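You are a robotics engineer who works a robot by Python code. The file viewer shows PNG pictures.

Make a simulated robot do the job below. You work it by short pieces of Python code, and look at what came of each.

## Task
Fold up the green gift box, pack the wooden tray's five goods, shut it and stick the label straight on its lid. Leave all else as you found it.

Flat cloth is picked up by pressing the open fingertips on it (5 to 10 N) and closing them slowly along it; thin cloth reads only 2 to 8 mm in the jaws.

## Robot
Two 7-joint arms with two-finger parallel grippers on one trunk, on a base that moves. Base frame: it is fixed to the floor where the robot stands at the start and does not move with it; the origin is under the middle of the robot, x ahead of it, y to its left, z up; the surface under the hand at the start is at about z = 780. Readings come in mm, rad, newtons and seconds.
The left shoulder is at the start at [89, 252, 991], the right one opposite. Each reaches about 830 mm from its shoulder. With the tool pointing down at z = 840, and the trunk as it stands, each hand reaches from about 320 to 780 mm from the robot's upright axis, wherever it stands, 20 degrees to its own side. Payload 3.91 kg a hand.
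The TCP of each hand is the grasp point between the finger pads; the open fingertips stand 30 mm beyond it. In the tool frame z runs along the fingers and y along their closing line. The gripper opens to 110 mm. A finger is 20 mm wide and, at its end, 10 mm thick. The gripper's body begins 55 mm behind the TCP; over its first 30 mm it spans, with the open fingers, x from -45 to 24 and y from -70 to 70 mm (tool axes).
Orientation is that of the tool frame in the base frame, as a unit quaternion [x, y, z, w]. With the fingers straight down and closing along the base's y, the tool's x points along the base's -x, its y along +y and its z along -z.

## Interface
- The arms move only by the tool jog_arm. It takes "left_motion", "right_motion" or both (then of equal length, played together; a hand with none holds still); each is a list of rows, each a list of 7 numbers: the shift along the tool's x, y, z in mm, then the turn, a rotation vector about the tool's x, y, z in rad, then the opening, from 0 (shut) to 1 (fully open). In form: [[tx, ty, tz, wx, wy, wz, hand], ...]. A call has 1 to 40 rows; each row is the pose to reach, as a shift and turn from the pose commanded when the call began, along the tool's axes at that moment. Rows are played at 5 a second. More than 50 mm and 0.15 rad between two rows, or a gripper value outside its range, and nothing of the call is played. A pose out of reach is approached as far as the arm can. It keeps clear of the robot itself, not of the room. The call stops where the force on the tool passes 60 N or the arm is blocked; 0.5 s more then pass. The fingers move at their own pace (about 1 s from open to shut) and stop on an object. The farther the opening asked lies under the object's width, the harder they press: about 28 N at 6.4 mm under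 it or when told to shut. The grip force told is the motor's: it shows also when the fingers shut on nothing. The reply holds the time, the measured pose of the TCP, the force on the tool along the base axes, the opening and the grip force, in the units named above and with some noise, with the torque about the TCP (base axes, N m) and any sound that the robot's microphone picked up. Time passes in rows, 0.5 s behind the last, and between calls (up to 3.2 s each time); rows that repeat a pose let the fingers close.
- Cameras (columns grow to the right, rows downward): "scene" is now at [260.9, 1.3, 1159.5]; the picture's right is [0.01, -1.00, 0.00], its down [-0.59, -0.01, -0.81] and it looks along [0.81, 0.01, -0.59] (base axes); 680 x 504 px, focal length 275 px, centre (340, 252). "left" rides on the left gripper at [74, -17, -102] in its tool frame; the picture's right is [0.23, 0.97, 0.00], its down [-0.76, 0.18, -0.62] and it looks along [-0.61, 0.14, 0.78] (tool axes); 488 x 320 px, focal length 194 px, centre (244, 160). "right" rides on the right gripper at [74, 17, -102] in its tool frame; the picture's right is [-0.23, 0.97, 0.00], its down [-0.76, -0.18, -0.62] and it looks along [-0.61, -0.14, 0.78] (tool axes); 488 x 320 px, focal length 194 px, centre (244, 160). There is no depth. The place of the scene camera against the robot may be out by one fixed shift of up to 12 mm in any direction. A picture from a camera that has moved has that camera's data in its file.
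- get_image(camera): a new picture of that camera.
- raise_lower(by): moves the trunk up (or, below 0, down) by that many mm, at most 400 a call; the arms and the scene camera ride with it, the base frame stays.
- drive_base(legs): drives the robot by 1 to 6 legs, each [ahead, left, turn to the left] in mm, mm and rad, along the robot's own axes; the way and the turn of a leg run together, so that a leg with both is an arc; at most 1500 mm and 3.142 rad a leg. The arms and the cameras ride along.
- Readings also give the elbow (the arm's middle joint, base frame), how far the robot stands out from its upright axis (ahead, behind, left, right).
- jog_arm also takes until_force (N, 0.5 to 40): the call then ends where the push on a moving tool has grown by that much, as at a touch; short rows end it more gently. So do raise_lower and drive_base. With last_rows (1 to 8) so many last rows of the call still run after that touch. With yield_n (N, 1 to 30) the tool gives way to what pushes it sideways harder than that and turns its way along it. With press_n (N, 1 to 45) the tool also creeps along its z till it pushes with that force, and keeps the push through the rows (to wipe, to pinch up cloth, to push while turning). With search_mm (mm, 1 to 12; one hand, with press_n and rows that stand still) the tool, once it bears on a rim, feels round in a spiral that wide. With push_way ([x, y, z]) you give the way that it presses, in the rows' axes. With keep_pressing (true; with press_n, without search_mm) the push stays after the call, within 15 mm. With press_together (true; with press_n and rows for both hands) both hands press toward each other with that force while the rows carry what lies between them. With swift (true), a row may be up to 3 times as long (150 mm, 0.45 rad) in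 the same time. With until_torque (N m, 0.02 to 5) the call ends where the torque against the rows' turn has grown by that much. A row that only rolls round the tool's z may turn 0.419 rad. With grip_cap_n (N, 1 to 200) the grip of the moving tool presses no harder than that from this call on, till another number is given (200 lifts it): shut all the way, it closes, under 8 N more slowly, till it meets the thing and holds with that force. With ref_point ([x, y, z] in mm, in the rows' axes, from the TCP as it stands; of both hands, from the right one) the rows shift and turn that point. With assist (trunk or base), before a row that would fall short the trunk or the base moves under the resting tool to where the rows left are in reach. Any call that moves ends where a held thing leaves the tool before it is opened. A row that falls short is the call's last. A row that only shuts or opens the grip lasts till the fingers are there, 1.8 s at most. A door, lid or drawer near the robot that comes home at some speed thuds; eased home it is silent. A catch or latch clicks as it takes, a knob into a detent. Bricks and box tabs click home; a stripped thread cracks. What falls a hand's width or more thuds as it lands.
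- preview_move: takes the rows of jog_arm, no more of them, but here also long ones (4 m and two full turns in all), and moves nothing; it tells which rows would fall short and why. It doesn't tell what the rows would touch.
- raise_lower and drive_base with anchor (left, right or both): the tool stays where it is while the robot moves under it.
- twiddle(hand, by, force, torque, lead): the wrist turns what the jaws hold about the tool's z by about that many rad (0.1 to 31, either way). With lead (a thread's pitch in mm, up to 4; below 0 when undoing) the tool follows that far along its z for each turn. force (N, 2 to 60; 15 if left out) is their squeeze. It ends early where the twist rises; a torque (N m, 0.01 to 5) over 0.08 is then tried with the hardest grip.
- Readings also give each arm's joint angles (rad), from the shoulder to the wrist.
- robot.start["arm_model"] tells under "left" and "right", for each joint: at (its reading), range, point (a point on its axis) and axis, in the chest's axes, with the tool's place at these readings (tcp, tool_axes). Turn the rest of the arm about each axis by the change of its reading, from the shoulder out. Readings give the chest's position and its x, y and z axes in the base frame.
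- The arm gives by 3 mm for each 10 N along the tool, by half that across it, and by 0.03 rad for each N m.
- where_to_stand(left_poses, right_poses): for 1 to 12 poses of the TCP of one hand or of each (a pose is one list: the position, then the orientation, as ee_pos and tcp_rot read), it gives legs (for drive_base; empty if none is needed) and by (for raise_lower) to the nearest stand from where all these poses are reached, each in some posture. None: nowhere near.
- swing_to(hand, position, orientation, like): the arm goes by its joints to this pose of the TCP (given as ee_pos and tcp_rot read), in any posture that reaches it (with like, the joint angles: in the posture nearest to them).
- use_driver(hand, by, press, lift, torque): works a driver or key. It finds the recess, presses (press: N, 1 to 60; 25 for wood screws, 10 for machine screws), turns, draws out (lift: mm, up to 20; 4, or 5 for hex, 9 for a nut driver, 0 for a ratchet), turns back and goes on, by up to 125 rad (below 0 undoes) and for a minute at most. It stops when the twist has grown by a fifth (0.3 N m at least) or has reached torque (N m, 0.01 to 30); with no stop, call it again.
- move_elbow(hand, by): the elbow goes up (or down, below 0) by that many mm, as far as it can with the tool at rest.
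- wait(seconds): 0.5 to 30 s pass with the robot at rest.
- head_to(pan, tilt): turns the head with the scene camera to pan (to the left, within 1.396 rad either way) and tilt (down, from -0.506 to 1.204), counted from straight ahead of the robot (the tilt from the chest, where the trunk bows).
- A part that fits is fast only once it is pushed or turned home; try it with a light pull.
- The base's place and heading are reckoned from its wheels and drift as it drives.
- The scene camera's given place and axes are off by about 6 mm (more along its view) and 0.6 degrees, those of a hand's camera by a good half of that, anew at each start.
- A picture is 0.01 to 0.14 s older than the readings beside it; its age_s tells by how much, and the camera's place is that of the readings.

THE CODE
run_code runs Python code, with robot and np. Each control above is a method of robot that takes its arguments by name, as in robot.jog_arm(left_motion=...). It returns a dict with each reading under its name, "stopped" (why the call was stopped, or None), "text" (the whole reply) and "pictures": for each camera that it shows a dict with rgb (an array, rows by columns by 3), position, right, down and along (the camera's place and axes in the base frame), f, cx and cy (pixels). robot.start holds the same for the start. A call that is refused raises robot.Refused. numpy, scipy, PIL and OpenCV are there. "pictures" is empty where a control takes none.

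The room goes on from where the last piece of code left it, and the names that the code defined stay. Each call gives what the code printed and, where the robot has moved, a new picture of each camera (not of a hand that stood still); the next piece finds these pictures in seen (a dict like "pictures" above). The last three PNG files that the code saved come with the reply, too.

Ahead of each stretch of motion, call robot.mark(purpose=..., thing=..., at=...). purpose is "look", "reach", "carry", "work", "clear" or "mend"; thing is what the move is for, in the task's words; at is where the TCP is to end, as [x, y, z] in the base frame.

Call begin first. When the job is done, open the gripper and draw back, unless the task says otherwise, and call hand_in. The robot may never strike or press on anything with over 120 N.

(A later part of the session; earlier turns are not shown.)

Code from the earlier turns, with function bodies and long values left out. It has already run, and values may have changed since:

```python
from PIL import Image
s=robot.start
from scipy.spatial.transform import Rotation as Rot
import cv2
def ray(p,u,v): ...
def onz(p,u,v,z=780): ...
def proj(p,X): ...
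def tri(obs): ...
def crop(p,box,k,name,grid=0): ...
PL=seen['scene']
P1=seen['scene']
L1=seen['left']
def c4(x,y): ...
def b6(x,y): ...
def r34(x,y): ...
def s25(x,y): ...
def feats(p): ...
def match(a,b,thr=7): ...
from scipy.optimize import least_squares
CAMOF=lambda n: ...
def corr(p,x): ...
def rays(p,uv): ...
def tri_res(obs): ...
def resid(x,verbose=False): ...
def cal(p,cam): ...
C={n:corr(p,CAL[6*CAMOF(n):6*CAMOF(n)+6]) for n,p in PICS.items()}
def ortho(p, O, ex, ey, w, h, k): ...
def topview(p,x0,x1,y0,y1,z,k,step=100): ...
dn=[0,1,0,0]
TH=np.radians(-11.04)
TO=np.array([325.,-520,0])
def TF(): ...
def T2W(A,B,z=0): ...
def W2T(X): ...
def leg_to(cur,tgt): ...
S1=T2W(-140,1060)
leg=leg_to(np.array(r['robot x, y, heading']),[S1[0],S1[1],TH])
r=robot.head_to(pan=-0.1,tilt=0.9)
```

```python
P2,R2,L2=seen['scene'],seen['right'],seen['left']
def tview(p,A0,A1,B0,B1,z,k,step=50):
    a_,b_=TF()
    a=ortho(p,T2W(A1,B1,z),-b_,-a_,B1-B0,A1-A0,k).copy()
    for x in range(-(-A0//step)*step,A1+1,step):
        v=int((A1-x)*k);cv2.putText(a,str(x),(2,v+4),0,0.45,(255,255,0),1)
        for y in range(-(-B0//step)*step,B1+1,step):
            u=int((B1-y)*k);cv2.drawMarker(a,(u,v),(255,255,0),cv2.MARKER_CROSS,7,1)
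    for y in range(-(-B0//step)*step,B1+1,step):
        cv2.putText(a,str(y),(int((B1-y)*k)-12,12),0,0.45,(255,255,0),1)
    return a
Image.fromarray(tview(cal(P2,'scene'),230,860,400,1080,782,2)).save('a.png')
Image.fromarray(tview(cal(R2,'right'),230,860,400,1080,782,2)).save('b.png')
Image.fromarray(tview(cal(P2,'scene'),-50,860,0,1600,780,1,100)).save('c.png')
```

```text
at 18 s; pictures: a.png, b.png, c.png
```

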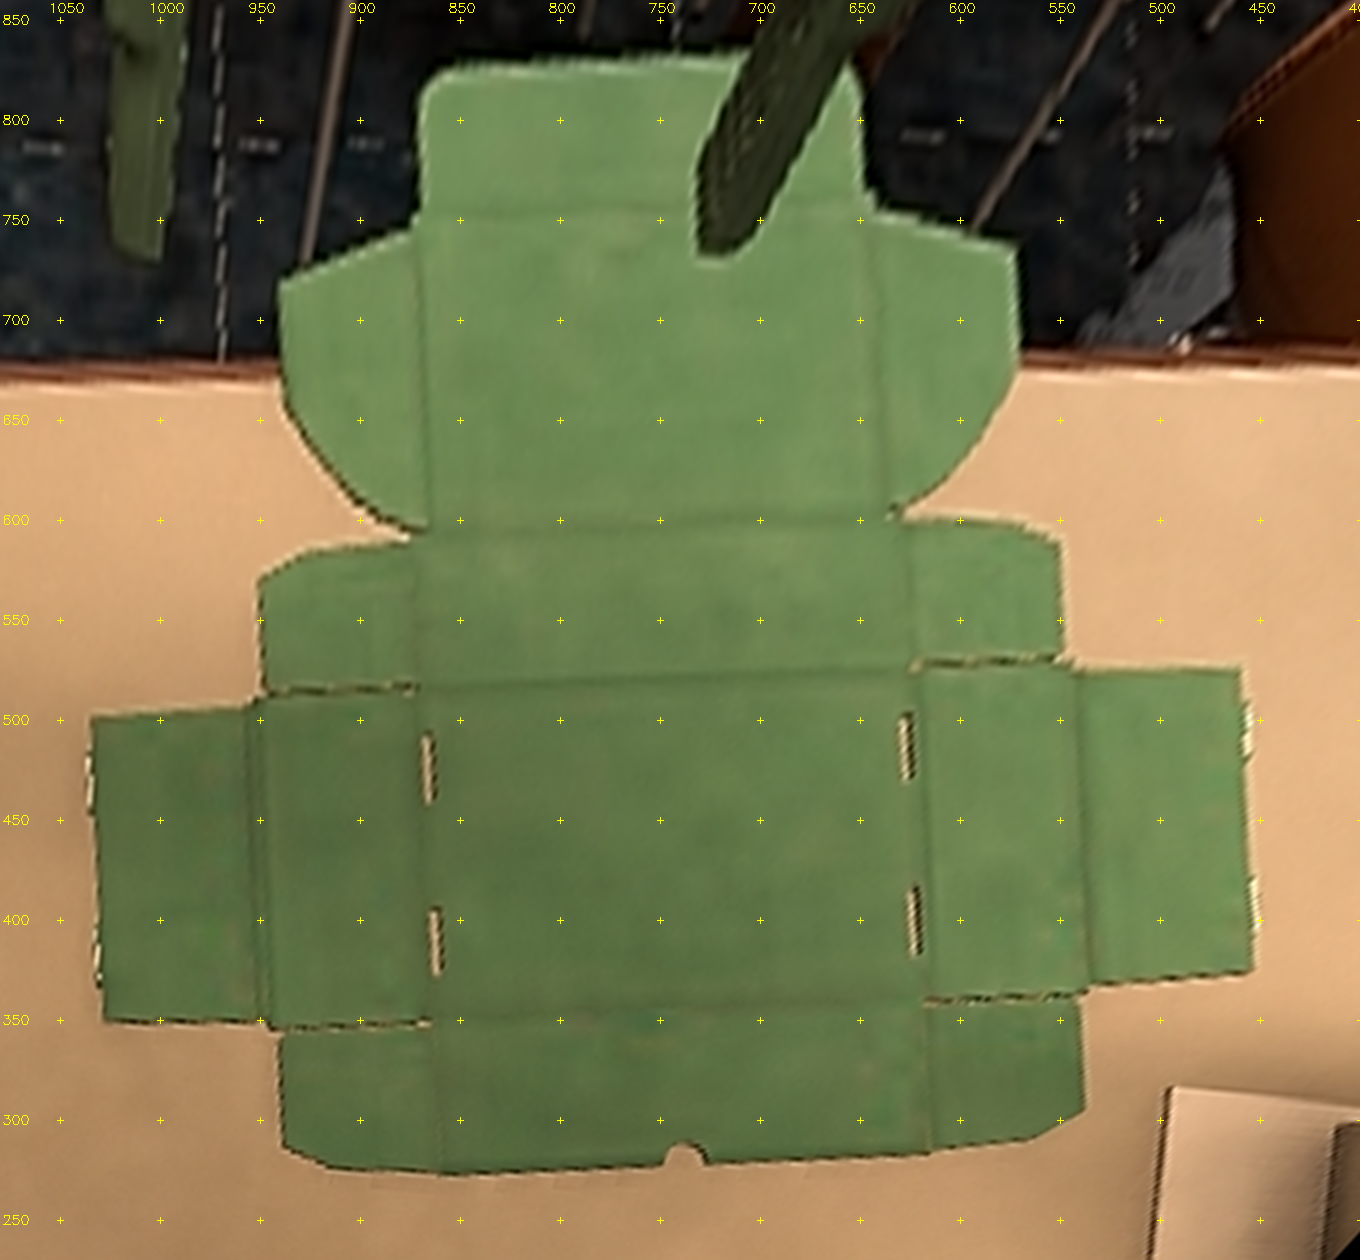

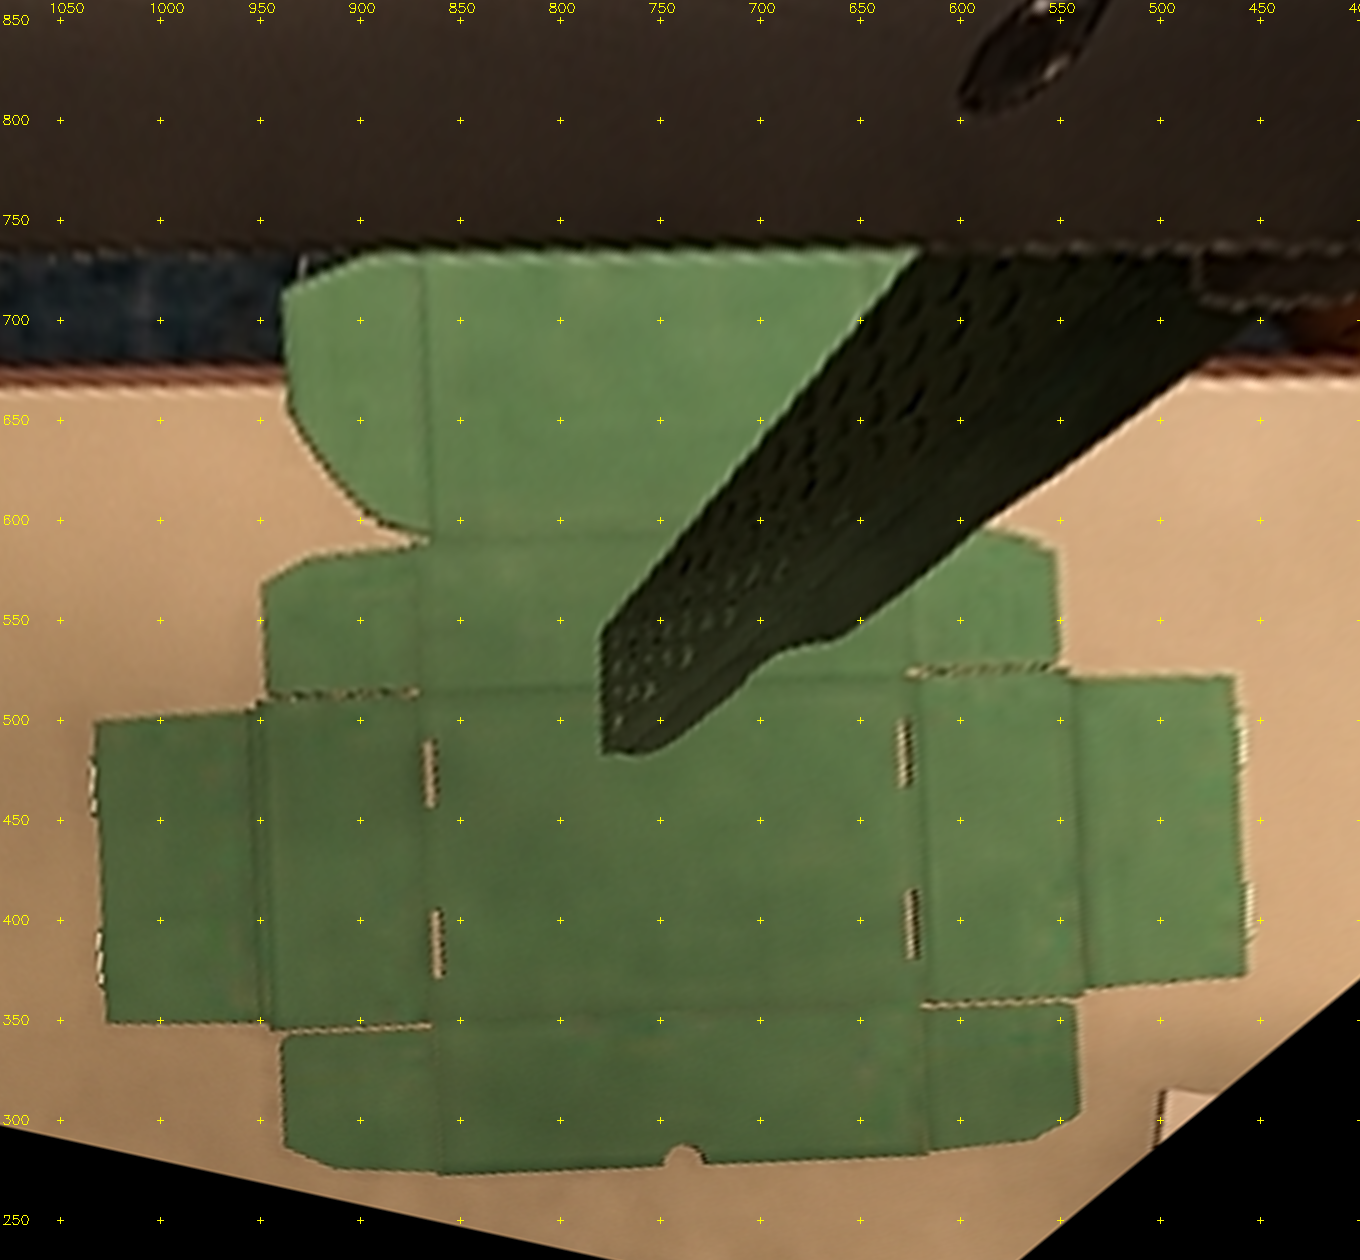

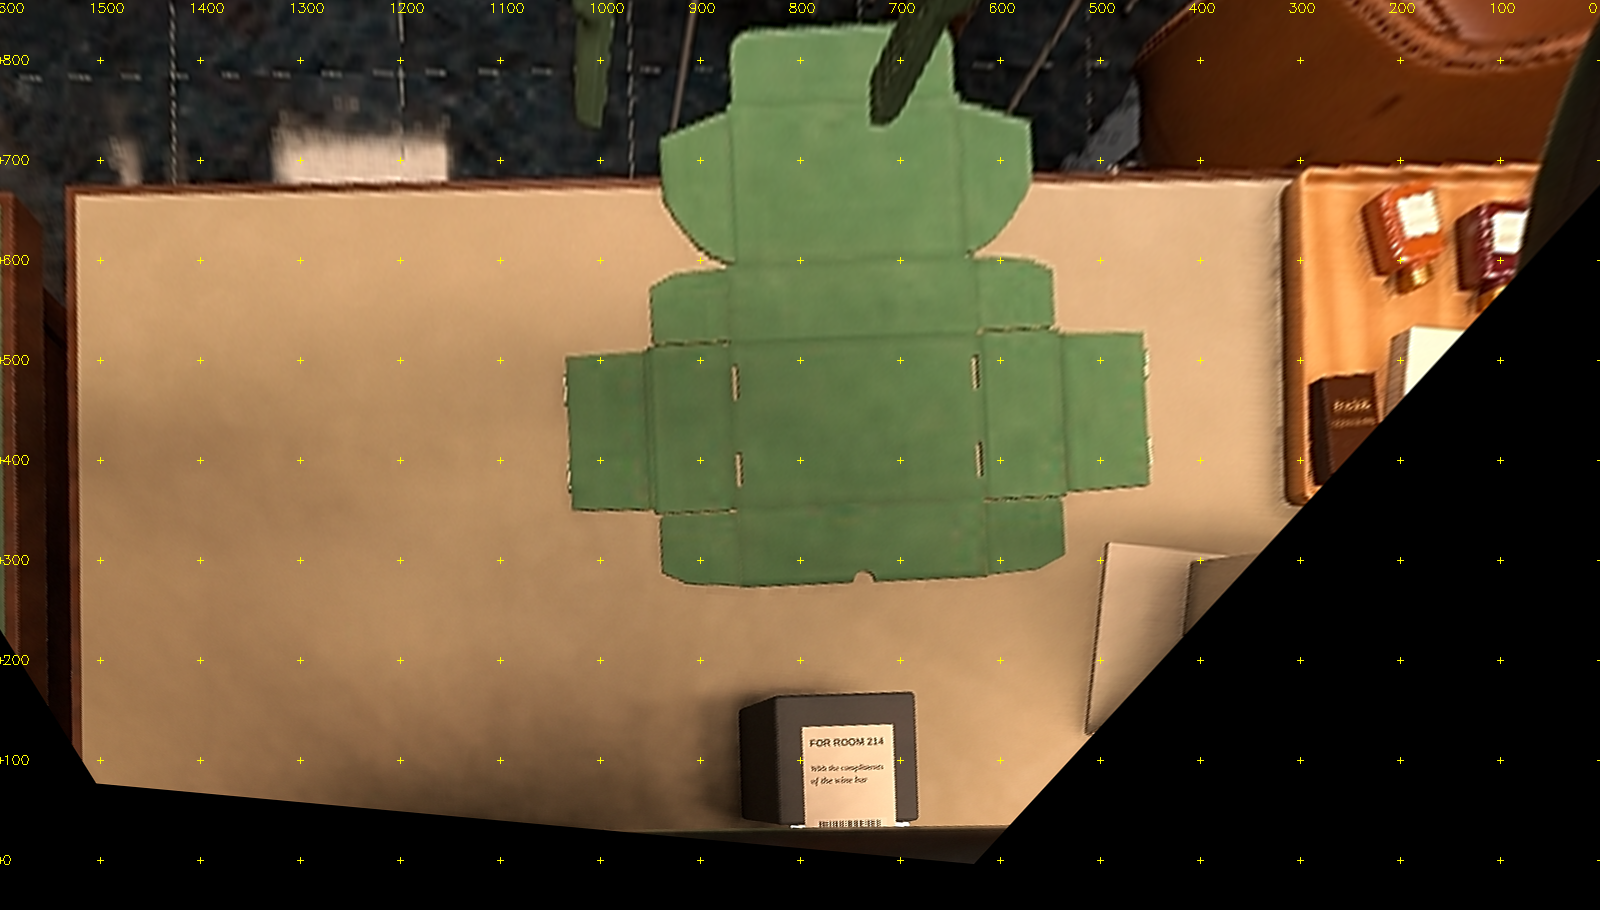

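```python
ZT=780.0
class Frame:
    def __init__(s,o,yaw): s.o=np.array(o,float); s.yaw=yaw
    @property
    def R(s): return Rot.from_euler('z',s.yaw).as_matrix()
    def p(s,u,v,w=0): return s.o+s.R@np.array([u,v,w],float)
    def d(s,u,v,w=0): return s.R@np.array([u,v,w],float)
    def inv(s,X): return (np.asarray(X,float)-s.o)@s.R
BX=Frame(T2W(435.9,744.5,ZT),TH+np.radians(2.35))
def fview(p,F,u0,u1,v0,v1,w,k,step=50):
    a=ortho(p,F.p(u1,v1,w),F.d(0,-1),F.d(-1,0),v1-v0,u1-u0,k).copy()
    for x in range(-(-u0//step)*step,u1+1,step):
        v=int((u1-x)*k);cv2.putText(a,str(x),(2,v+4),0,0.45,(255,255,0),1)
        for y in range(-(-v0//step)*step,v1+1,step):
            u=int((v1-y)*k);cv2.drawMarker(a,(u,v),(255,255,0),cv2.MARKER_CROSS,7,1)
    for y in range(-(-v0//step)*step,v1+1,step):
        cv2.putText(a,str(y),(int((v1-y)*k)-12,12),0,0.45,(255,255,0),1)
    return a
def sv(a,n): Image.fromarray(a).save(n)
sv(fview(cal(R2,'right'),BX,-175,175,-300,300,2,2.8),'a.png')
# profiles
for nm,pp in (('R',cal(R2,'right')),('P',cal(P2,'scene'))):
    im=ortho(pp,BX.p(20,300,2),BX.d(0,-1),BX.d(-1,0),600,40,4).astype(float)[...,1].mean(0)
    vv=300-np.arange(len(im))/4
    from scipy.signal import find_peaks
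    from scipy.ndimage import gaussian_filter1d as gf
    pk,_=find_peaks(gf(im,16)-im,prominence=2); print(nm,'v',vv[pk])
    im=ortho(pp,BX.p(420,110,2),BX.d(0,-1),BX.d(-1,0),50,600,4).astype(float)[...,1].mean(1)
    uu=420-np.arange(len(im))/4
    pk,_=find_peaks(gf(im,16)-im,prominence=2); print(nm,'u',uu[pk])
AM=s['arm_model']
def fk(h,q):
    m=AM[h];R=np.eye(3);t=np.zeros(3);pts=[];axs=[]
    for i in range(7):
        a=np.array(m['axis'][i]);a=a/np.linalg.norm(a);p=np.array(m['point'][i])
        pts.append(R@p+t);axs.append(R@a)
        Ri=Rot.from_rotvec(a*(q[i]-m['at'][i])).as_matrix()
        t=t+R@(p-Ri@p);R=R@Ri
    return R@np.array(m['tcp'])+t,R@np.array(m['tool_axes']).T,np.array(pts),np.array(axs)
def chest(r): return np.array(r['chest position']),np.array(r['chest axes']).T
for h in('left','right'):
    c,Rc=chest(r);p,R,pts,_=fk(h,r[h+'_joint angles'])
    print(c+Rc@p,r[h+'_ee_pos'],c+Rc@pts[3],r[h+'_elbow']);print(np.round(Rc@R,2).tolist(),np.round(Rot.from_quat(r[h+'_tcp_rot']).as_matrix(),2).tolist())
crop(P2,(380,270,600,330),7,'b.png')
```

```text
R v [ 295.2  284.5  208.5  201.8  124.2 -126.5 -169.2 -204.5 -232.8 -282.8]
R u [ 305.5  291.5  157.5   82.2  -81.2 -133.5 -157.8]
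P v [ 286.2  230.   209.8  203.   125.  -127.8 -166.5 -206.5 -261.2 -286.2]
P u [ 399.   321.8  160.8   85.   -79.8 -115.2 -157.8]
[ 876.4  744.9 1131. ] [876.3, 744.8, 1131.1] [ 766.3  997.3 1182.3] [762.6, 997.0, 1183.2]
[[-0.98, 0.18, -0.0], [0.18, 0.98, 0.0], [0.0, -0.0, -1.0]] [[-0.98, 0.18, -0.0], [0.18, 0.98, 0.0], [0.0, 0.0, -1.0]]
[ 861.1  383.3 1091.7] [860.1, 383.0, 1090.8] [ 711.5  147.4 1149. ] [711.2, 148.0, 1148.1]
[[-0.98, 0.18, 0.0], [0.18, 0.98, 0.0], [-0.0, 0.0, -1.0]] [[-0.98, 0.18, 0.0], [0.18, 0.98, 0.0], [-0.0, 0.0, -1.0]]
at 18 s; pictures: a.png, b.png
```

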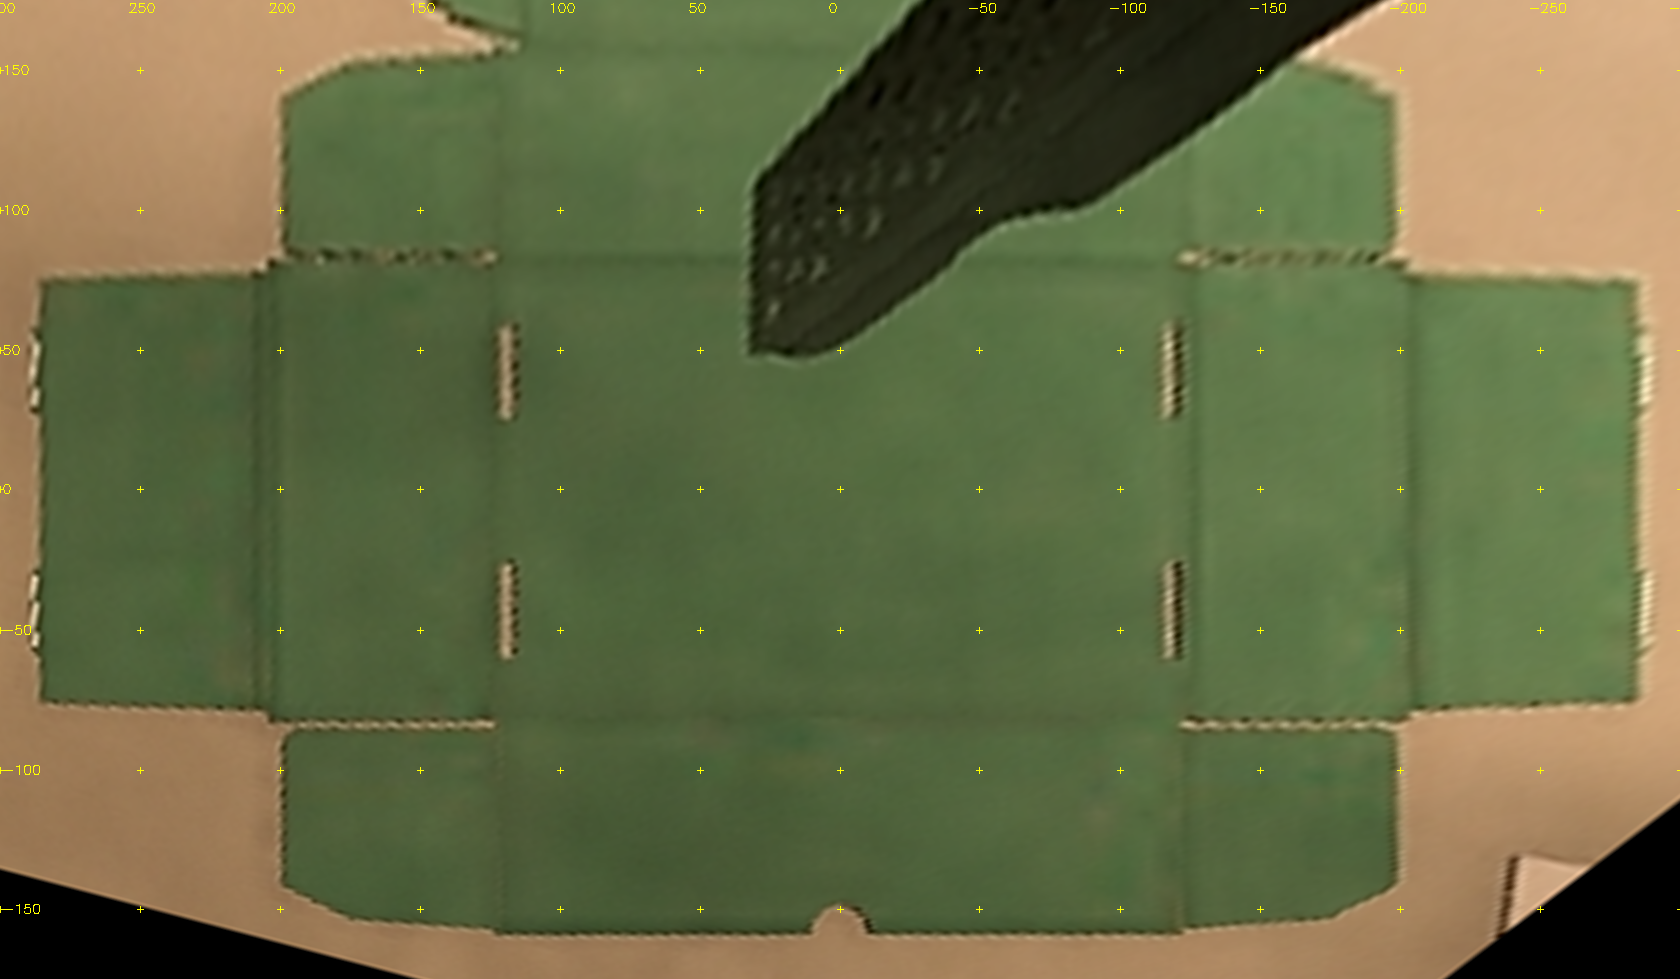

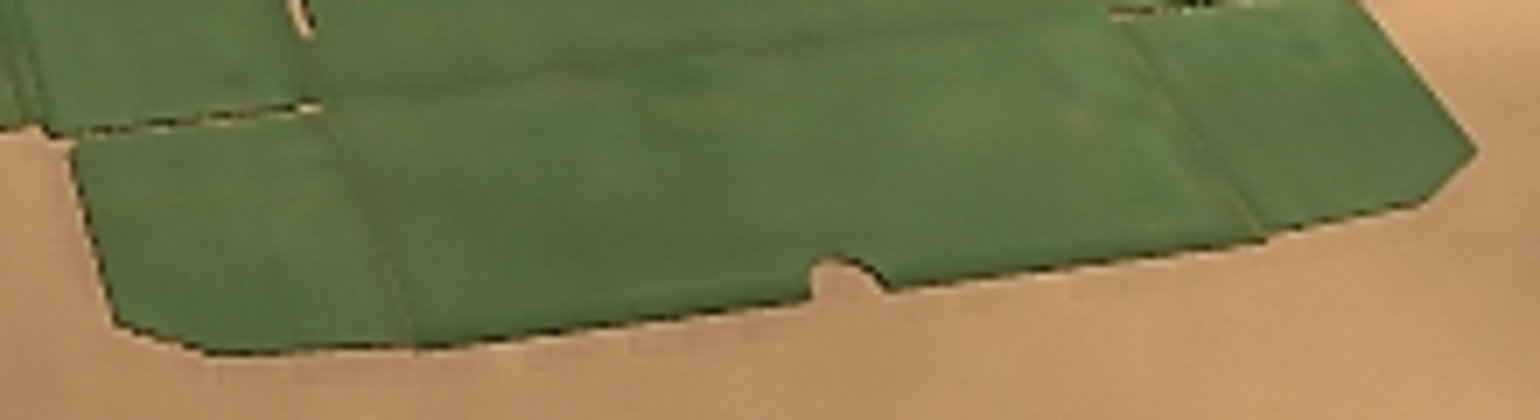

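```python
ST={'r':r}
def meas(h,r=None):
    r=r or ST['r']; return np.array(r[h+'_ee_pos'],float),Rot.from_quat(r[h+'_tcp_rot']).as_matrix()
CMD={h:meas(h)+(1.0,) for h in('left','right')}
def ori(z,y=None,x=None):
    z=np.array(z,float);z/=np.linalg.norm(z)
    if y is not None:
        y=np.array(y,float);y=y-z*(y@z);y/=np.linalg.norm(y);x=np.cross(y,z)
    else:
        x=np.array(x,float);x=x-z*(x@z);x/=np.linalg.norm(x);y=np.cross(z,x)
    return np.stack([x,y,z],1)
def rv(ax,deg): 
    ax=np.array(ax,float);return Rot.from_rotvec(ax/np.linalg.norm(ax)*np.radians(deg)).as_matrix()
def ik(h,p,R,q0=None,r=None,it=200):
    r=r or ST['r'];c,Rc=chest(r);pt=Rc.T@(np.array(p)-c);Rt=Rc.T@R
    rng=np.array(AM[h]['range']);q0=np.array(r[h+'_joint angles'] if q0 is None else q0,float)
    def f(q):
        pp,RR,_,_=fk(h,q)
        return np.r_[pp-pt,Rot.from_matrix(RR@Rt.T).as_rotvec()*200,(q-q0)*np.array([2,2,2,.5,.5,.5,.3])]
    so=least_squares(f,np.clip(q0,rng[:,0]+1e-3,rng[:,1]-1e-3),bounds=(rng[:,0],rng[:,1]))
    e=f(so.x);pts=c+fk(h,so.x)[2]@Rc.T
    return so.x,float(np.linalg.norm(e[:6])),pts
from scipy.interpolate import PchipInterpolator
def path(start,wps,speed=180,wspeed=0.6,n=None,ease=True):
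    """wps: list of (p,R,g); smooth path through them, rows at 5 Hz"""
    K=[start]+list(wps)
    d=[max(np.linalg.norm(K[i+1][0]-K[i][0])/speed,Rot.from_matrix(K[i+1][1]@K[i][1].T).magnitude()/wspeed,1e-3) for i in range(len(K)-1)]
    t=np.r_[0,np.cumsum(d)]
    Pp=PchipInterpolator(t,np.array([k[0] for k in K]));G=np.array([k[2] for k in K])
    from scipy.spatial.transform import Slerp
    S=Slerp(t,Rot.from_matrix([k[1] for k in K]))
    n0=n or max(2,int(np.ceil(t[-1]*5*(1.15 if ease else 1))))
    while True:
        x=np.arange(1,n0+1)/n0
        if ease: x=0.6*x+0.4*(0.5-0.5*np.cos(np.pi*x))
        tt=np.clip(x*t[-1],0,t[-1])
        out=[(Pp(a),S(a).as_matrix(),float(np.interp(a,t,G))) for a in tt]
        seq=[start]+out
        ok=all(np.linalg.norm(seq[i+1][0]-seq[i][0])<49 and Rot.from_matrix(seq[i+1][1]@seq[i][1].T).magnitude()<0.147 for i in range(len(out)))
        if ok or n: return out
        n0+=1
def rows(start,poses):
    p0,R0=start[0],start[1]
    return [[*map(float,R0.T@(p-p0)),*map(float,Rot.from_matrix(R0.T@R).as_rotvec()),float(np.clip(g,0,1))] for p,R,g in poses]
def resync(h,r=None):
    r=r or ST['r'];p,R=meas(h,r);F=np.array(r[h+'_ft_force'],float)
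    if np.linalg.norm(F)<2.5:F=F*0
    Ft=R.T@F
    CMD[h]=(p-R@(Ft*np.array([.15,.15,.3])),R,CMD[h][2])
def report(r,hs=('left','right'),F=None):
    F=F or BX
    for h in hs:
        p,R=meas(h,r)
        print(f" {h}: tcp{F.inv(p)} tip{F.inv(p+30*R[:,2])} F{F.R.T@np.array(r[h+'_ft_force'])} T{np.round(F.R.T@np.array(r[h+'_torque']),2).tolist()} w{r[h+'_grip_width']} g{r[h+'_grasp_force']} q{np.round(r[h+'_joint angles'],2).tolist()} elbT{W2T(r[h+'_elbow'])}")
    keys=('clock','_ee_pos','_tcp_rot','_ft_force','_torque:','_grip_width','_grasp_force','joint angles','_elbow','trunk travel','robot x','stands out','chest ','head pan')
    extra=[l for l in r['text'].split('\n') if l and not any(k in l[:32] for k in keys)]
    if r['stopped'] or extra: print('  >>',r['stopped'],extra)
def play(left=None,right=None,quiet=False,**kw):
    """left/right: lists of absolute poses, one per row"""
    L={h:list(v) for h,v in(('left',left),('right',right)) if v is not None}
    n=max(len(v) for v in L.values())
    for v in L.values(): v+= [v[-1]]*(n-len(v))
    i=0
    while i<n:
        args={h+'_motion':rows(CMD[h],v[i:i+40]) for h,v in L.items()}
        r=robot.jog_arm(**args,**kw);ST['r']=r
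        for h,v in L.items():
            CMD[h]=v[min(i+39,n-1)]
            p,R=meas(h)
            if r['stopped'] or any(k in kw for k in('press_n','yield_n')): resync(h)
            elif np.linalg.norm(r[h+'_ft_force'])<2.5:
                e=np.linalg.norm(p-CMD[h][0]);ea=Rot.from_matrix(R@CMD[h][1].T).magnitude()
                if e>2.5 or ea>0.02: print('  !! off',h,round(e,1),round(ea,3));resync(h)
        i+=40
        if r['stopped']:break
    if not quiet: report(r,L.keys())
    return r
def go(left=None,right=None,speed=180,wspeed=0.6,ease=True,**kw):
    W={h:v for h,v in(('left',left),('right',right)) if v is not None}
    Pth={h:path(CMD[h],v,speed,wspeed,ease=ease) for h,v in W.items()}
    n=max(len(v) for v in Pth.values())
    Pth={h:(v if len(v)==n else path(CMD[h],W[h],speed,wspeed,n=n,ease=ease)) for h,v in Pth.items()}
    return play(**Pth,**kw)
def prev(h,wps,start=None):
    try:
        w=robot.preview_move(**{h+'_motion':rows(CMD[h],wps)});print(h,w['text'])
    except Exception as e: print('ERR',e)
def tip(F,u,v,w,R,g,off=(0,0,30)):
    return (F.p(u,v,w)-R@np.array(off,float),R,g)
print(W2T(np.r_[r['robot x, y, heading'][:2],0]))
BN=Frame(T2W(345,1075,ZT),TH+np.radians(0.7))
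Dn=lambda F,yaw=0: F.R@rv([0,0,1],yaw)@ori([0,0,-1],y=[0,1,0])
for nm,h,ps in [('hold0','right',tip(BX,10,-55,0,Dn(BX),1)),('hold1','right',tip(BN,10,-55,0,Dn(BN),1)),
   ('Lout','left',tip(BN,-105,90,0,Dn(BN,-90),1)),('Lin','left',tip(BN,-105,90,0,Dn(BN,90),1)),('Lback','left',tip(BN,105,150,0,Dn(BN,-90),1)),('Lback2','left',tip(BN,200,150,0,Dn(BN,-90),1)),
   ('Rout','right',tip(BN,-30,-180,0,Dn(BN,90),1)),('Rin','right',tip(BN,-30,-180,0,Dn(BN,-90),1))]:
    q,e,pts=ik(h,ps[0],ps[1]);print(nm,np.round(q,2).tolist(),round(e,1),W2T(pts[3]))
    prev(h,[ps])
```

```text
[-139.9 1074.2    0. ]
hold0 [1.68, 0.86, -1.34, 1.29, -1.79, 1.45, -2.76] 0.0 [ 158.9  591.2 1043.2]
right every row is in reach
hold1 [1.68, 0.36, -1.45, 1.62, -1.92, 1.57, -1.9] 0.0 [ 233.5  736.9 1010.1]
right every row is in reach
Lout [1.76, 0.52, -1.66, 2.09, 1.23, -1.49, 0.02] 0.0 [ 213.3 1469.5 1033.3]
left every row is in reach
Lin [1.37, 0.48, -1.24, 2.09, 1.02, -1.83, 3.0] 0.0 [ 168.1 1457.2  935.8]
left every row is in reach
Lback [1.79, 0.43, -1.52, 1.3, 1.36, -1.45, -0.69] 0.0 [ 229.4 1439.6 1043.9]
left every row is in reach
Lback2 [1.82, 0.04, -1.38, 0.45, 1.31, -1.43, -1.17] 0.1 [ 251.4 1314.8 1050.8]
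left every row is in reach
Rout [2.48, 0.39, -2.57, 2.07, -1.78, 0.69, -3.0] 35.5 [ 229.1  714.4 1231.9]
right right hand would fall short: row 1 (row 1: joint 7 at its end (1 is at the shoulder); short by 83.0 mm and 0.436 rad; another posture of the arm reaches the last pose; with assist the robot looks for a place from which the rows are in reach)
Rin [1.65, 0.75, -1.45, 1.94, -1.91, 1.53, -0.39] 0.0 [ 177.9  620.3 1023.7]
right every row is in reach
at 18 s; pictures: scene
```

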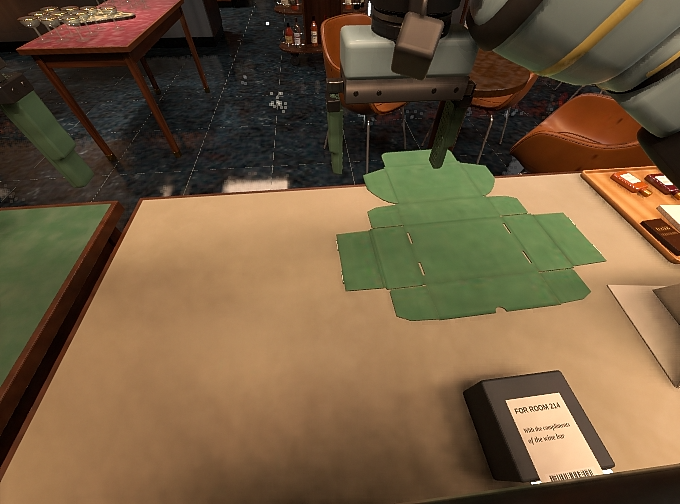

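```python
robot.mark(purpose="reach",thing="green gift box",at=list(tip(BX,10,-55,2,Dn(BX),1)[0]))
r=go(right=[tip(BX,10,-30,110,Dn(BX),1),tip(BX,10,-55,16,Dn(BX),1)],left=[tip(BN,-110,140,110,Dn(BN,-90),1)],speed=200,wspeed=0.65)
```

```text
left: tcp[-182.4  477.3  140.4] tip[-182.4  477.1  110.4] F[-0.   0.1  0.5] T[0.02, 0.03, -0.02] w110.1 g0.1 q[2.03, 0.7, -1.58, 2.26, 1.53, -1.56, -0.01] elbT[ 196.2 1520.2 1113.1]
 right: tcp[  9.5 -55.5  46.6] tip[  9.4 -55.6  16.6] F[-1.2  0.3  0.7] T[0.01, 0.01, -0.02] w110.0 g0.0 q[1.88, 0.88, -1.61, 1.31, -1.64, 1.38, -2.73] elbT[ 162.1  584.  1078.9]
  >> None ["left joints allow a turn about the tool's z of: [2.967, -2.967]", "right joints allow a turn about the tool's z of: [5.76, -0.175]"]
at 21 s; pictures: scene, right, left
```

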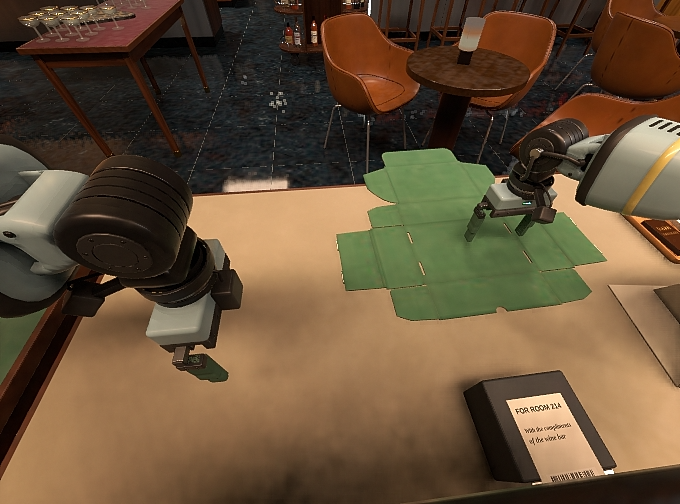

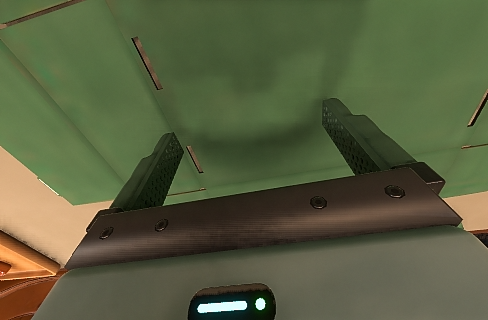

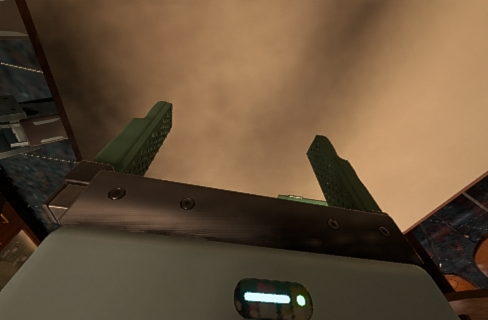

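```python
P3,R3=seen['scene'],seen['right']
def line(h,target,step=3.0,g=None):
    p0,R0,g0=CMD[h];p1,R1_,g1=target
    n=max(1,int(np.ceil(np.linalg.norm(p1-p0)/step)))
    return path(CMD[h],[target],n=n,ease=False)
robot.mark(purpose="reach",thing="green gift box",at=list(tip(BX,10,-55,2,Dn(BX),1)[0]))
r=play(right=line('right',tip(BX,10,-55,-8,Dn(BX),1),3),until_force=3)
```

```text
right: tcp[  9.4 -56.   33.1] tip[  9.3 -56.2   3.1] F[-0.8 -0.7 -0.1] T[0.04, 0.01, -0.02] w110.0 g0.1 q[1.86, 0.87, -1.61, 1.29, -1.65, 1.35, -2.74] elbT[ 165.9  589.7 1074.9]
  >> stopped in row 7 (right hand): the force on the tool changed by as much as was asked; the commanded pose now lies on the row's line, as far along as the tool got ["right joints allow a turn about the tool's z of: [5.76, -0.175]", "stopped in row 7 (right hand): the force on the tool changed by as much as was asked; the commanded pose now lies on the row's line, as far along as the tool got"]
at 23 s; pictures: scene, right
```

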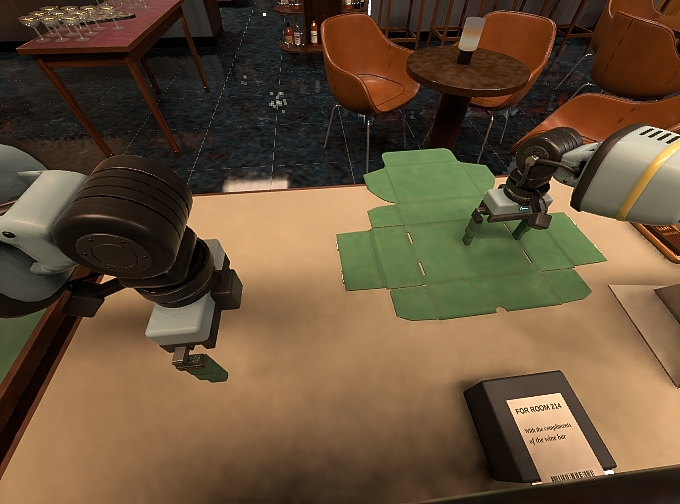

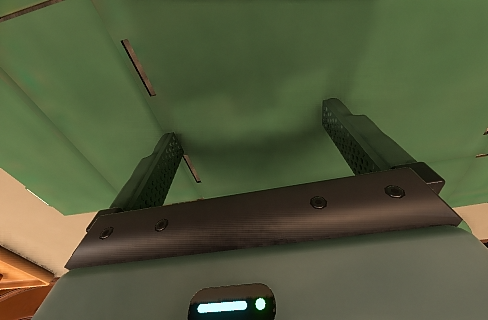

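```python
_rep=report
def report(r,hs=('left','right'),F=None):
    F=F or BX
    for h in hs:
        p,R=meas(h,r)
        print(f" {h}: tcp{F.inv(p)} tip{F.inv(p+30*R[:,2])} F{F.R.T@np.array(r[h+'_ft_force'])} T{np.round(F.R.T@np.array(r[h+'_torque']),2).tolist()} w{r[h+'_grip_width']} g{r[h+'_grasp_force']} q{np.round(r[h+'_joint angles'],2).tolist()} elbT{W2T(r[h+'_elbow'])}")
    keys=('clock','_ee_pos','_tcp_rot','_ft_force','_torque:','_grip_width','_grasp_force','joint angles','_elbow','trunk travel','robot x','stands out','chest ','head pan','joints allow')
    extra=[l for l in r['text'].split('\n') if l and not any(k in l[:32] for k in keys)]
    if r['stopped'] or extra: print('  >>',extra or r['stopped'])
R4=seen['right']
tgt=tip(BN,10,-55,3.1,Dn(BN),1)
robot.mark(purpose="carry",thing="green gift box",at=list(tgt[0]))
pp=[CMD['right']]*2+path(CMD['right'],[tgt],speed=110)
r=play(right=pp,press_n=7,keep_pressing=True)
BX0=BX;BX=BN
report(r)
```

```text
right: tcp[-69.3 280.   33. ] tip[-69.3 280.    3. ] F[-0.1 -1.   3.8] T[-0.28, 0.03, 0.0] w110.0 g0.1 q[1.81, 0.36, -1.61, 1.62, -1.81, 1.46, -1.86] elbT[ 241.8  736.2 1046.9]
  >> ['right_still pressing with: 7']
 left: tcp[-109.4  140.2  140.7] tip[-109.4  140.   110.7] F[-0.7 -0.4 -0.2] T[-0.02, 0.02, 0.02] w110.1 g0.1 q[2.03, 0.7, -1.58, 2.26, 1.53, -1.56, -0.01] elbT[ 196.2 1520.2 1113.1]
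 right: tcp[  9.5 -53.7  33. ] tip[  9.5 -53.7   3. ] F[-0.1 -1.   3.8] T[-0.28, 0.02, 0.0] w110.0 g0.1 q[1.81, 0.36, -1.61, 1.62, -1.81, 1.46, -1.86] elbT[ 241.8  736.2 1046.9]
  >> ['right_still pressing with: 7']
at 28 s; pictures: scene, right
```

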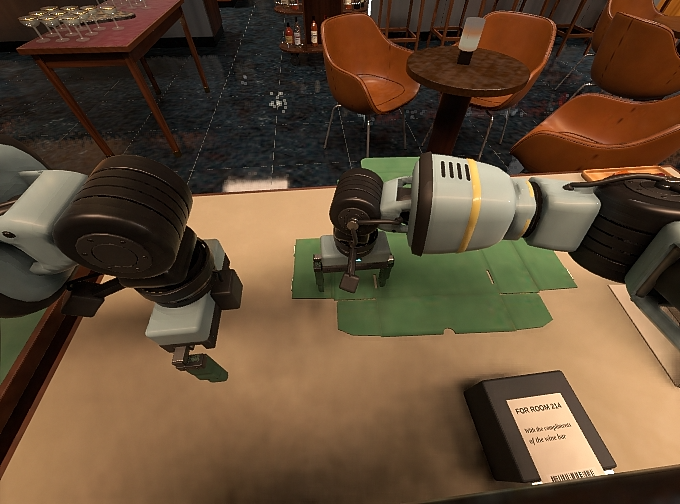

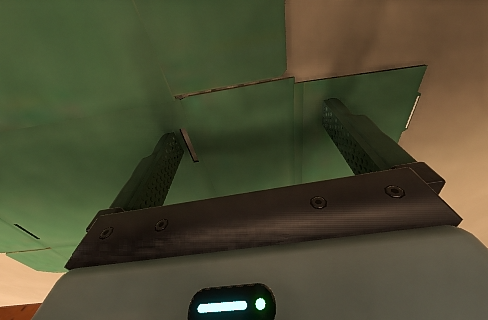

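```python
HU,HV,HH=82.,125.3,76.5
TK=2.0
def panels(ang={}):
    """returns dict name->Nx3 polygon in box frame (mid-surface), angles in deg (valley folds positive)"""
    A=lambda k:ang.get(k,0.)
    out={};w0=2.0
    def H(p,ax,deg):
        R=rv(ax,deg);M=np.eye(4);M[:3,:3]=R;p=np.array(p,float);M[:3,3]=p-R@p;return M
    def ap(M,pts):
        pts=np.array([[a,b,w0] for a,b in pts],float);return pts@M[:3,:3].T+M[:3,3]
    I=np.eye(4)
    out['base']=ap(I,[(-HU,-HV),(HU,-HV),(HU,HV),(-HU,HV)])
    Mf=H([-HU,0,w0],[0,1,0],A('f'));Mb=H([HU,0,w0],[0,-1,0],A('b'))
    out['f']=ap(Mf,[(-HU,-122),(-158,-122),(-158,-10),(-149,-5),(-149,5),(-158,10),(-158,122),(-HU,122)])
    out['b']=ap(Mb,[(HU,-122),(158,-122),(158,122),(HU,122)])
    Ml=Mb@H([158,0,w0],[0,-1,0],A('lid'));out['lid']=ap(Ml,[(158,-115),(319,-115),(319,115),(158,115)])
    Mt=Ml@H([319,0,w0],[0,-1,0],A('tuck'));out['tuck']=ap(Mt,[(319,-113),(380,-109),(391,-98),(391,98),(380,109),(319,113)])
    for sg,n in((1,'L'),(-1,'R')):
        for su,m,Mw in((-1,'f',Mf),(1,'b',Mb)):
            Me=Mw@H([0,sg*122,w0],[sg,0,0],A('e'+m+n))
            out['e'+m+n]=ap(Me,[(su*85,sg*122),(su*86,sg*199),(su*140,sg*199),(su*153,sg*175),(su*157,sg*122)])
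        Mo=H([0,sg*HV,w0],[sg,0,0],A('o'+n));out['o'+n]=ap(Mo,[(-82,sg*HV),(-82,sg*202),(82,sg*202),(82,sg*HV)])
        a1=A('i'+n)/2 if 's'+n not in ang else A('s'+n)
        Ms=Mo@H([0,sg*202,w0],[sg,0,0],a1);out['s'+n]=ap(Ms,[(-80,sg*202),(-80,sg*208.5),(80,sg*208.5),(80,sg*202)])
        Mi=Ms@H([0,sg*208.5,w0],[sg,0,0],A('i'+n)-a1);out['i'+n]=ap(Mi,[(-79,sg*208.5),(-76,sg*285),(76,sg*285),(79,sg*208.5)])
        Md=Ml@H([0,sg*115,w0],[sg,0,0],A('d'+n));out['d'+n]=ap(Md,[(160,sg*115),(168,sg*138),(190,sg*165),(222,sg*185),(286,sg*185),(311,sg*115)])
        for su in(-1,1): out['slot%s%d'%(n,su)]=ap(I,[(su*26,sg*116),(su*60,sg*116),(su*60,sg*121.5),(su*26,sg*121.5)])
    return out
def overlay(p,F,ang,name,box=None,k=3,only=None,extra=None):
    box=box or (0,0,p['rgb'].shape[1],p['rgb'].shape[0])
    im=Image.fromarray(p['rgb']).crop(box);a=np.array(im.resize((int(im.width*k),int(im.height*k)),Image.BICUBIC))
    for n,P in (panels(ang) if ang is not None else {}).items():
        if only and n not in only: continue
        W=F.o+P@F.R.T
        for i in range(len(W)):
            seg=W[i]+np.linspace(0,1,12)[:,None]*(W[(i+1)%len(W)]-W[i])
            seg=seg[(seg-p['position'])@p['along']>15]
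            if len(seg)<2: continue
            uv=(proj(p,seg)+0.5-box[:2])*k
            cv2.polylines(a,[np.round(np.clip(uv,-9000,9000)*8).astype(np.int32)],False,(255,60,255),1,cv2.LINE_AA,3)
    for X in (extra or []):
        uv=(proj(p,X)+0.5-box[:2])*k;cv2.drawMarker(a,(int(uv[0]),int(uv[1])),(0,255,255),cv2.MARKER_CROSS,12,1)
    sv(a,name)
def green(p):
    x=p['rgb'].astype(float);return (x[...,1]-x[...,0])/(x.sum(2)+20)
from scipy.ndimage import map_coordinates
def edge_fit(ps,F,segs,rng=6,iters=3,verbose=True):
    """segs: list of (P,Q,outward normal) in box frame; fit planar pose from green/table edges"""
    G=[cv2.GaussianBlur(green(p),(0,0),0.7) for p in ps]
    for it in range(iters):
        A=[];b=[]
        for p,g in zip(ps,G):
            for Pa,Pb,n in segs:
                for t in np.linspace(0.1,0.9,9):
                    X=np.array(Pa)+t*(np.array(Pb)-np.array(Pa));ss=np.arange(-rng,rng+.01,.25)
                    W=F.o+(X+ss[:,None]*np.array(n))@F.R.T
                    if (W[0]-p['position'])@p['along']<20: continue
                    uv=proj(p,W)
                    if uv.min()<1 or uv[:,0].max()>g.shape[1]-2 or uv[:,1].max()>g.shape[0]-2: continue
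                    pr=map_coordinates(g,[uv[:,1],uv[:,0]],order=1)
                    if pr[0]<0.05 or pr[-1]>-0.05: continue
                    mid=(pr[0]+pr[-1])/2;i=np.argmax(pr<mid);d=ss[i-1]+.25*(pr[i-1]-mid)/(pr[i-1]-pr[i])
                    A.append([n[0],n[1],-n[0]*X[1]+n[1]*X[0]]);b.append(d)
        A=np.array(A);b=np.array(b)
        x=least_squares(lambda x:np.r_[A@x-b,x*[.01,.01,1]],np.zeros(3),loss='soft_l1',f_scale=0.7).x
        F=Frame(F.p(x[0],x[1],0),F.yaw+x[2])
    if verbose: print('fit',len(b),'rms',np.round(np.std(A@x-b),2),'T',W2T(F.o),'yaw',round(np.degrees(F.yaw-TH),2))
    return F
def flat_segs(names='fLR'):
    S=[];w=2
    if 'f' in names:
        S+=[((-158,-120,w),(-158,-15,w),(-1,0,0)),((-158,15,w),(-158,120,w),(-1,0,0))]
    for sg,n in((1,'L'),(-1,'R')):
        if 'f' in names: S+=[((-90,sg*199,w),(-138,sg*199,w),(0,sg,0))]
        if n in names: S+=[((-20,sg*285,w),(20,sg*285,w),(0,sg,0)),((-79,sg*212,w),(-76,sg*283,w),(-1,0,0)),((79,sg*212,w),(76,sg*283,w),(1,0,0))]
    return S
Pn,Rn=cal(seen['scene'],'scene'),cal(seen['right'],'right')
X1=onz(Pn,449,331,782);print(W2T(X1))
F=Frame(X1+BN.d(152,0,-2),BN.yaw)
F=edge_fit([Pn],F,flat_segs(),rng=14);F=edge_fit([Pn],F,flat_segs());Fr=edge_fit([Rn],F,flat_segs())
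overlay(Pn,F,{},'a.png',(270,140,600,360),4);overlay(Rn,F,{},'b.png')
print([F.inv(meas('right')[0]+meas('right')[1]@[0,sg*60,30]) for sg in(-1,1)], Rot.from_matrix(meas('right')[1]@Dn(BN).T).as_rotvec()*1000)
```

```text
[249.1 850.2 782. ]
fit 73 rms 1.28 T [404.3 844.2 780. ] yaw -2.46
fit 75 rms 1.14 T [404.4 844.1 780. ] yaw -2.47
fit 15 rms 0.11 T [405.2 845.2 780. ] yaw -2.38
[array([-53.8, 115.1,   3. ]), array([-60., 235.,   3.])] [ 0.   0.  -3.7]
at 28 s; pictures: a.png, b.png
```

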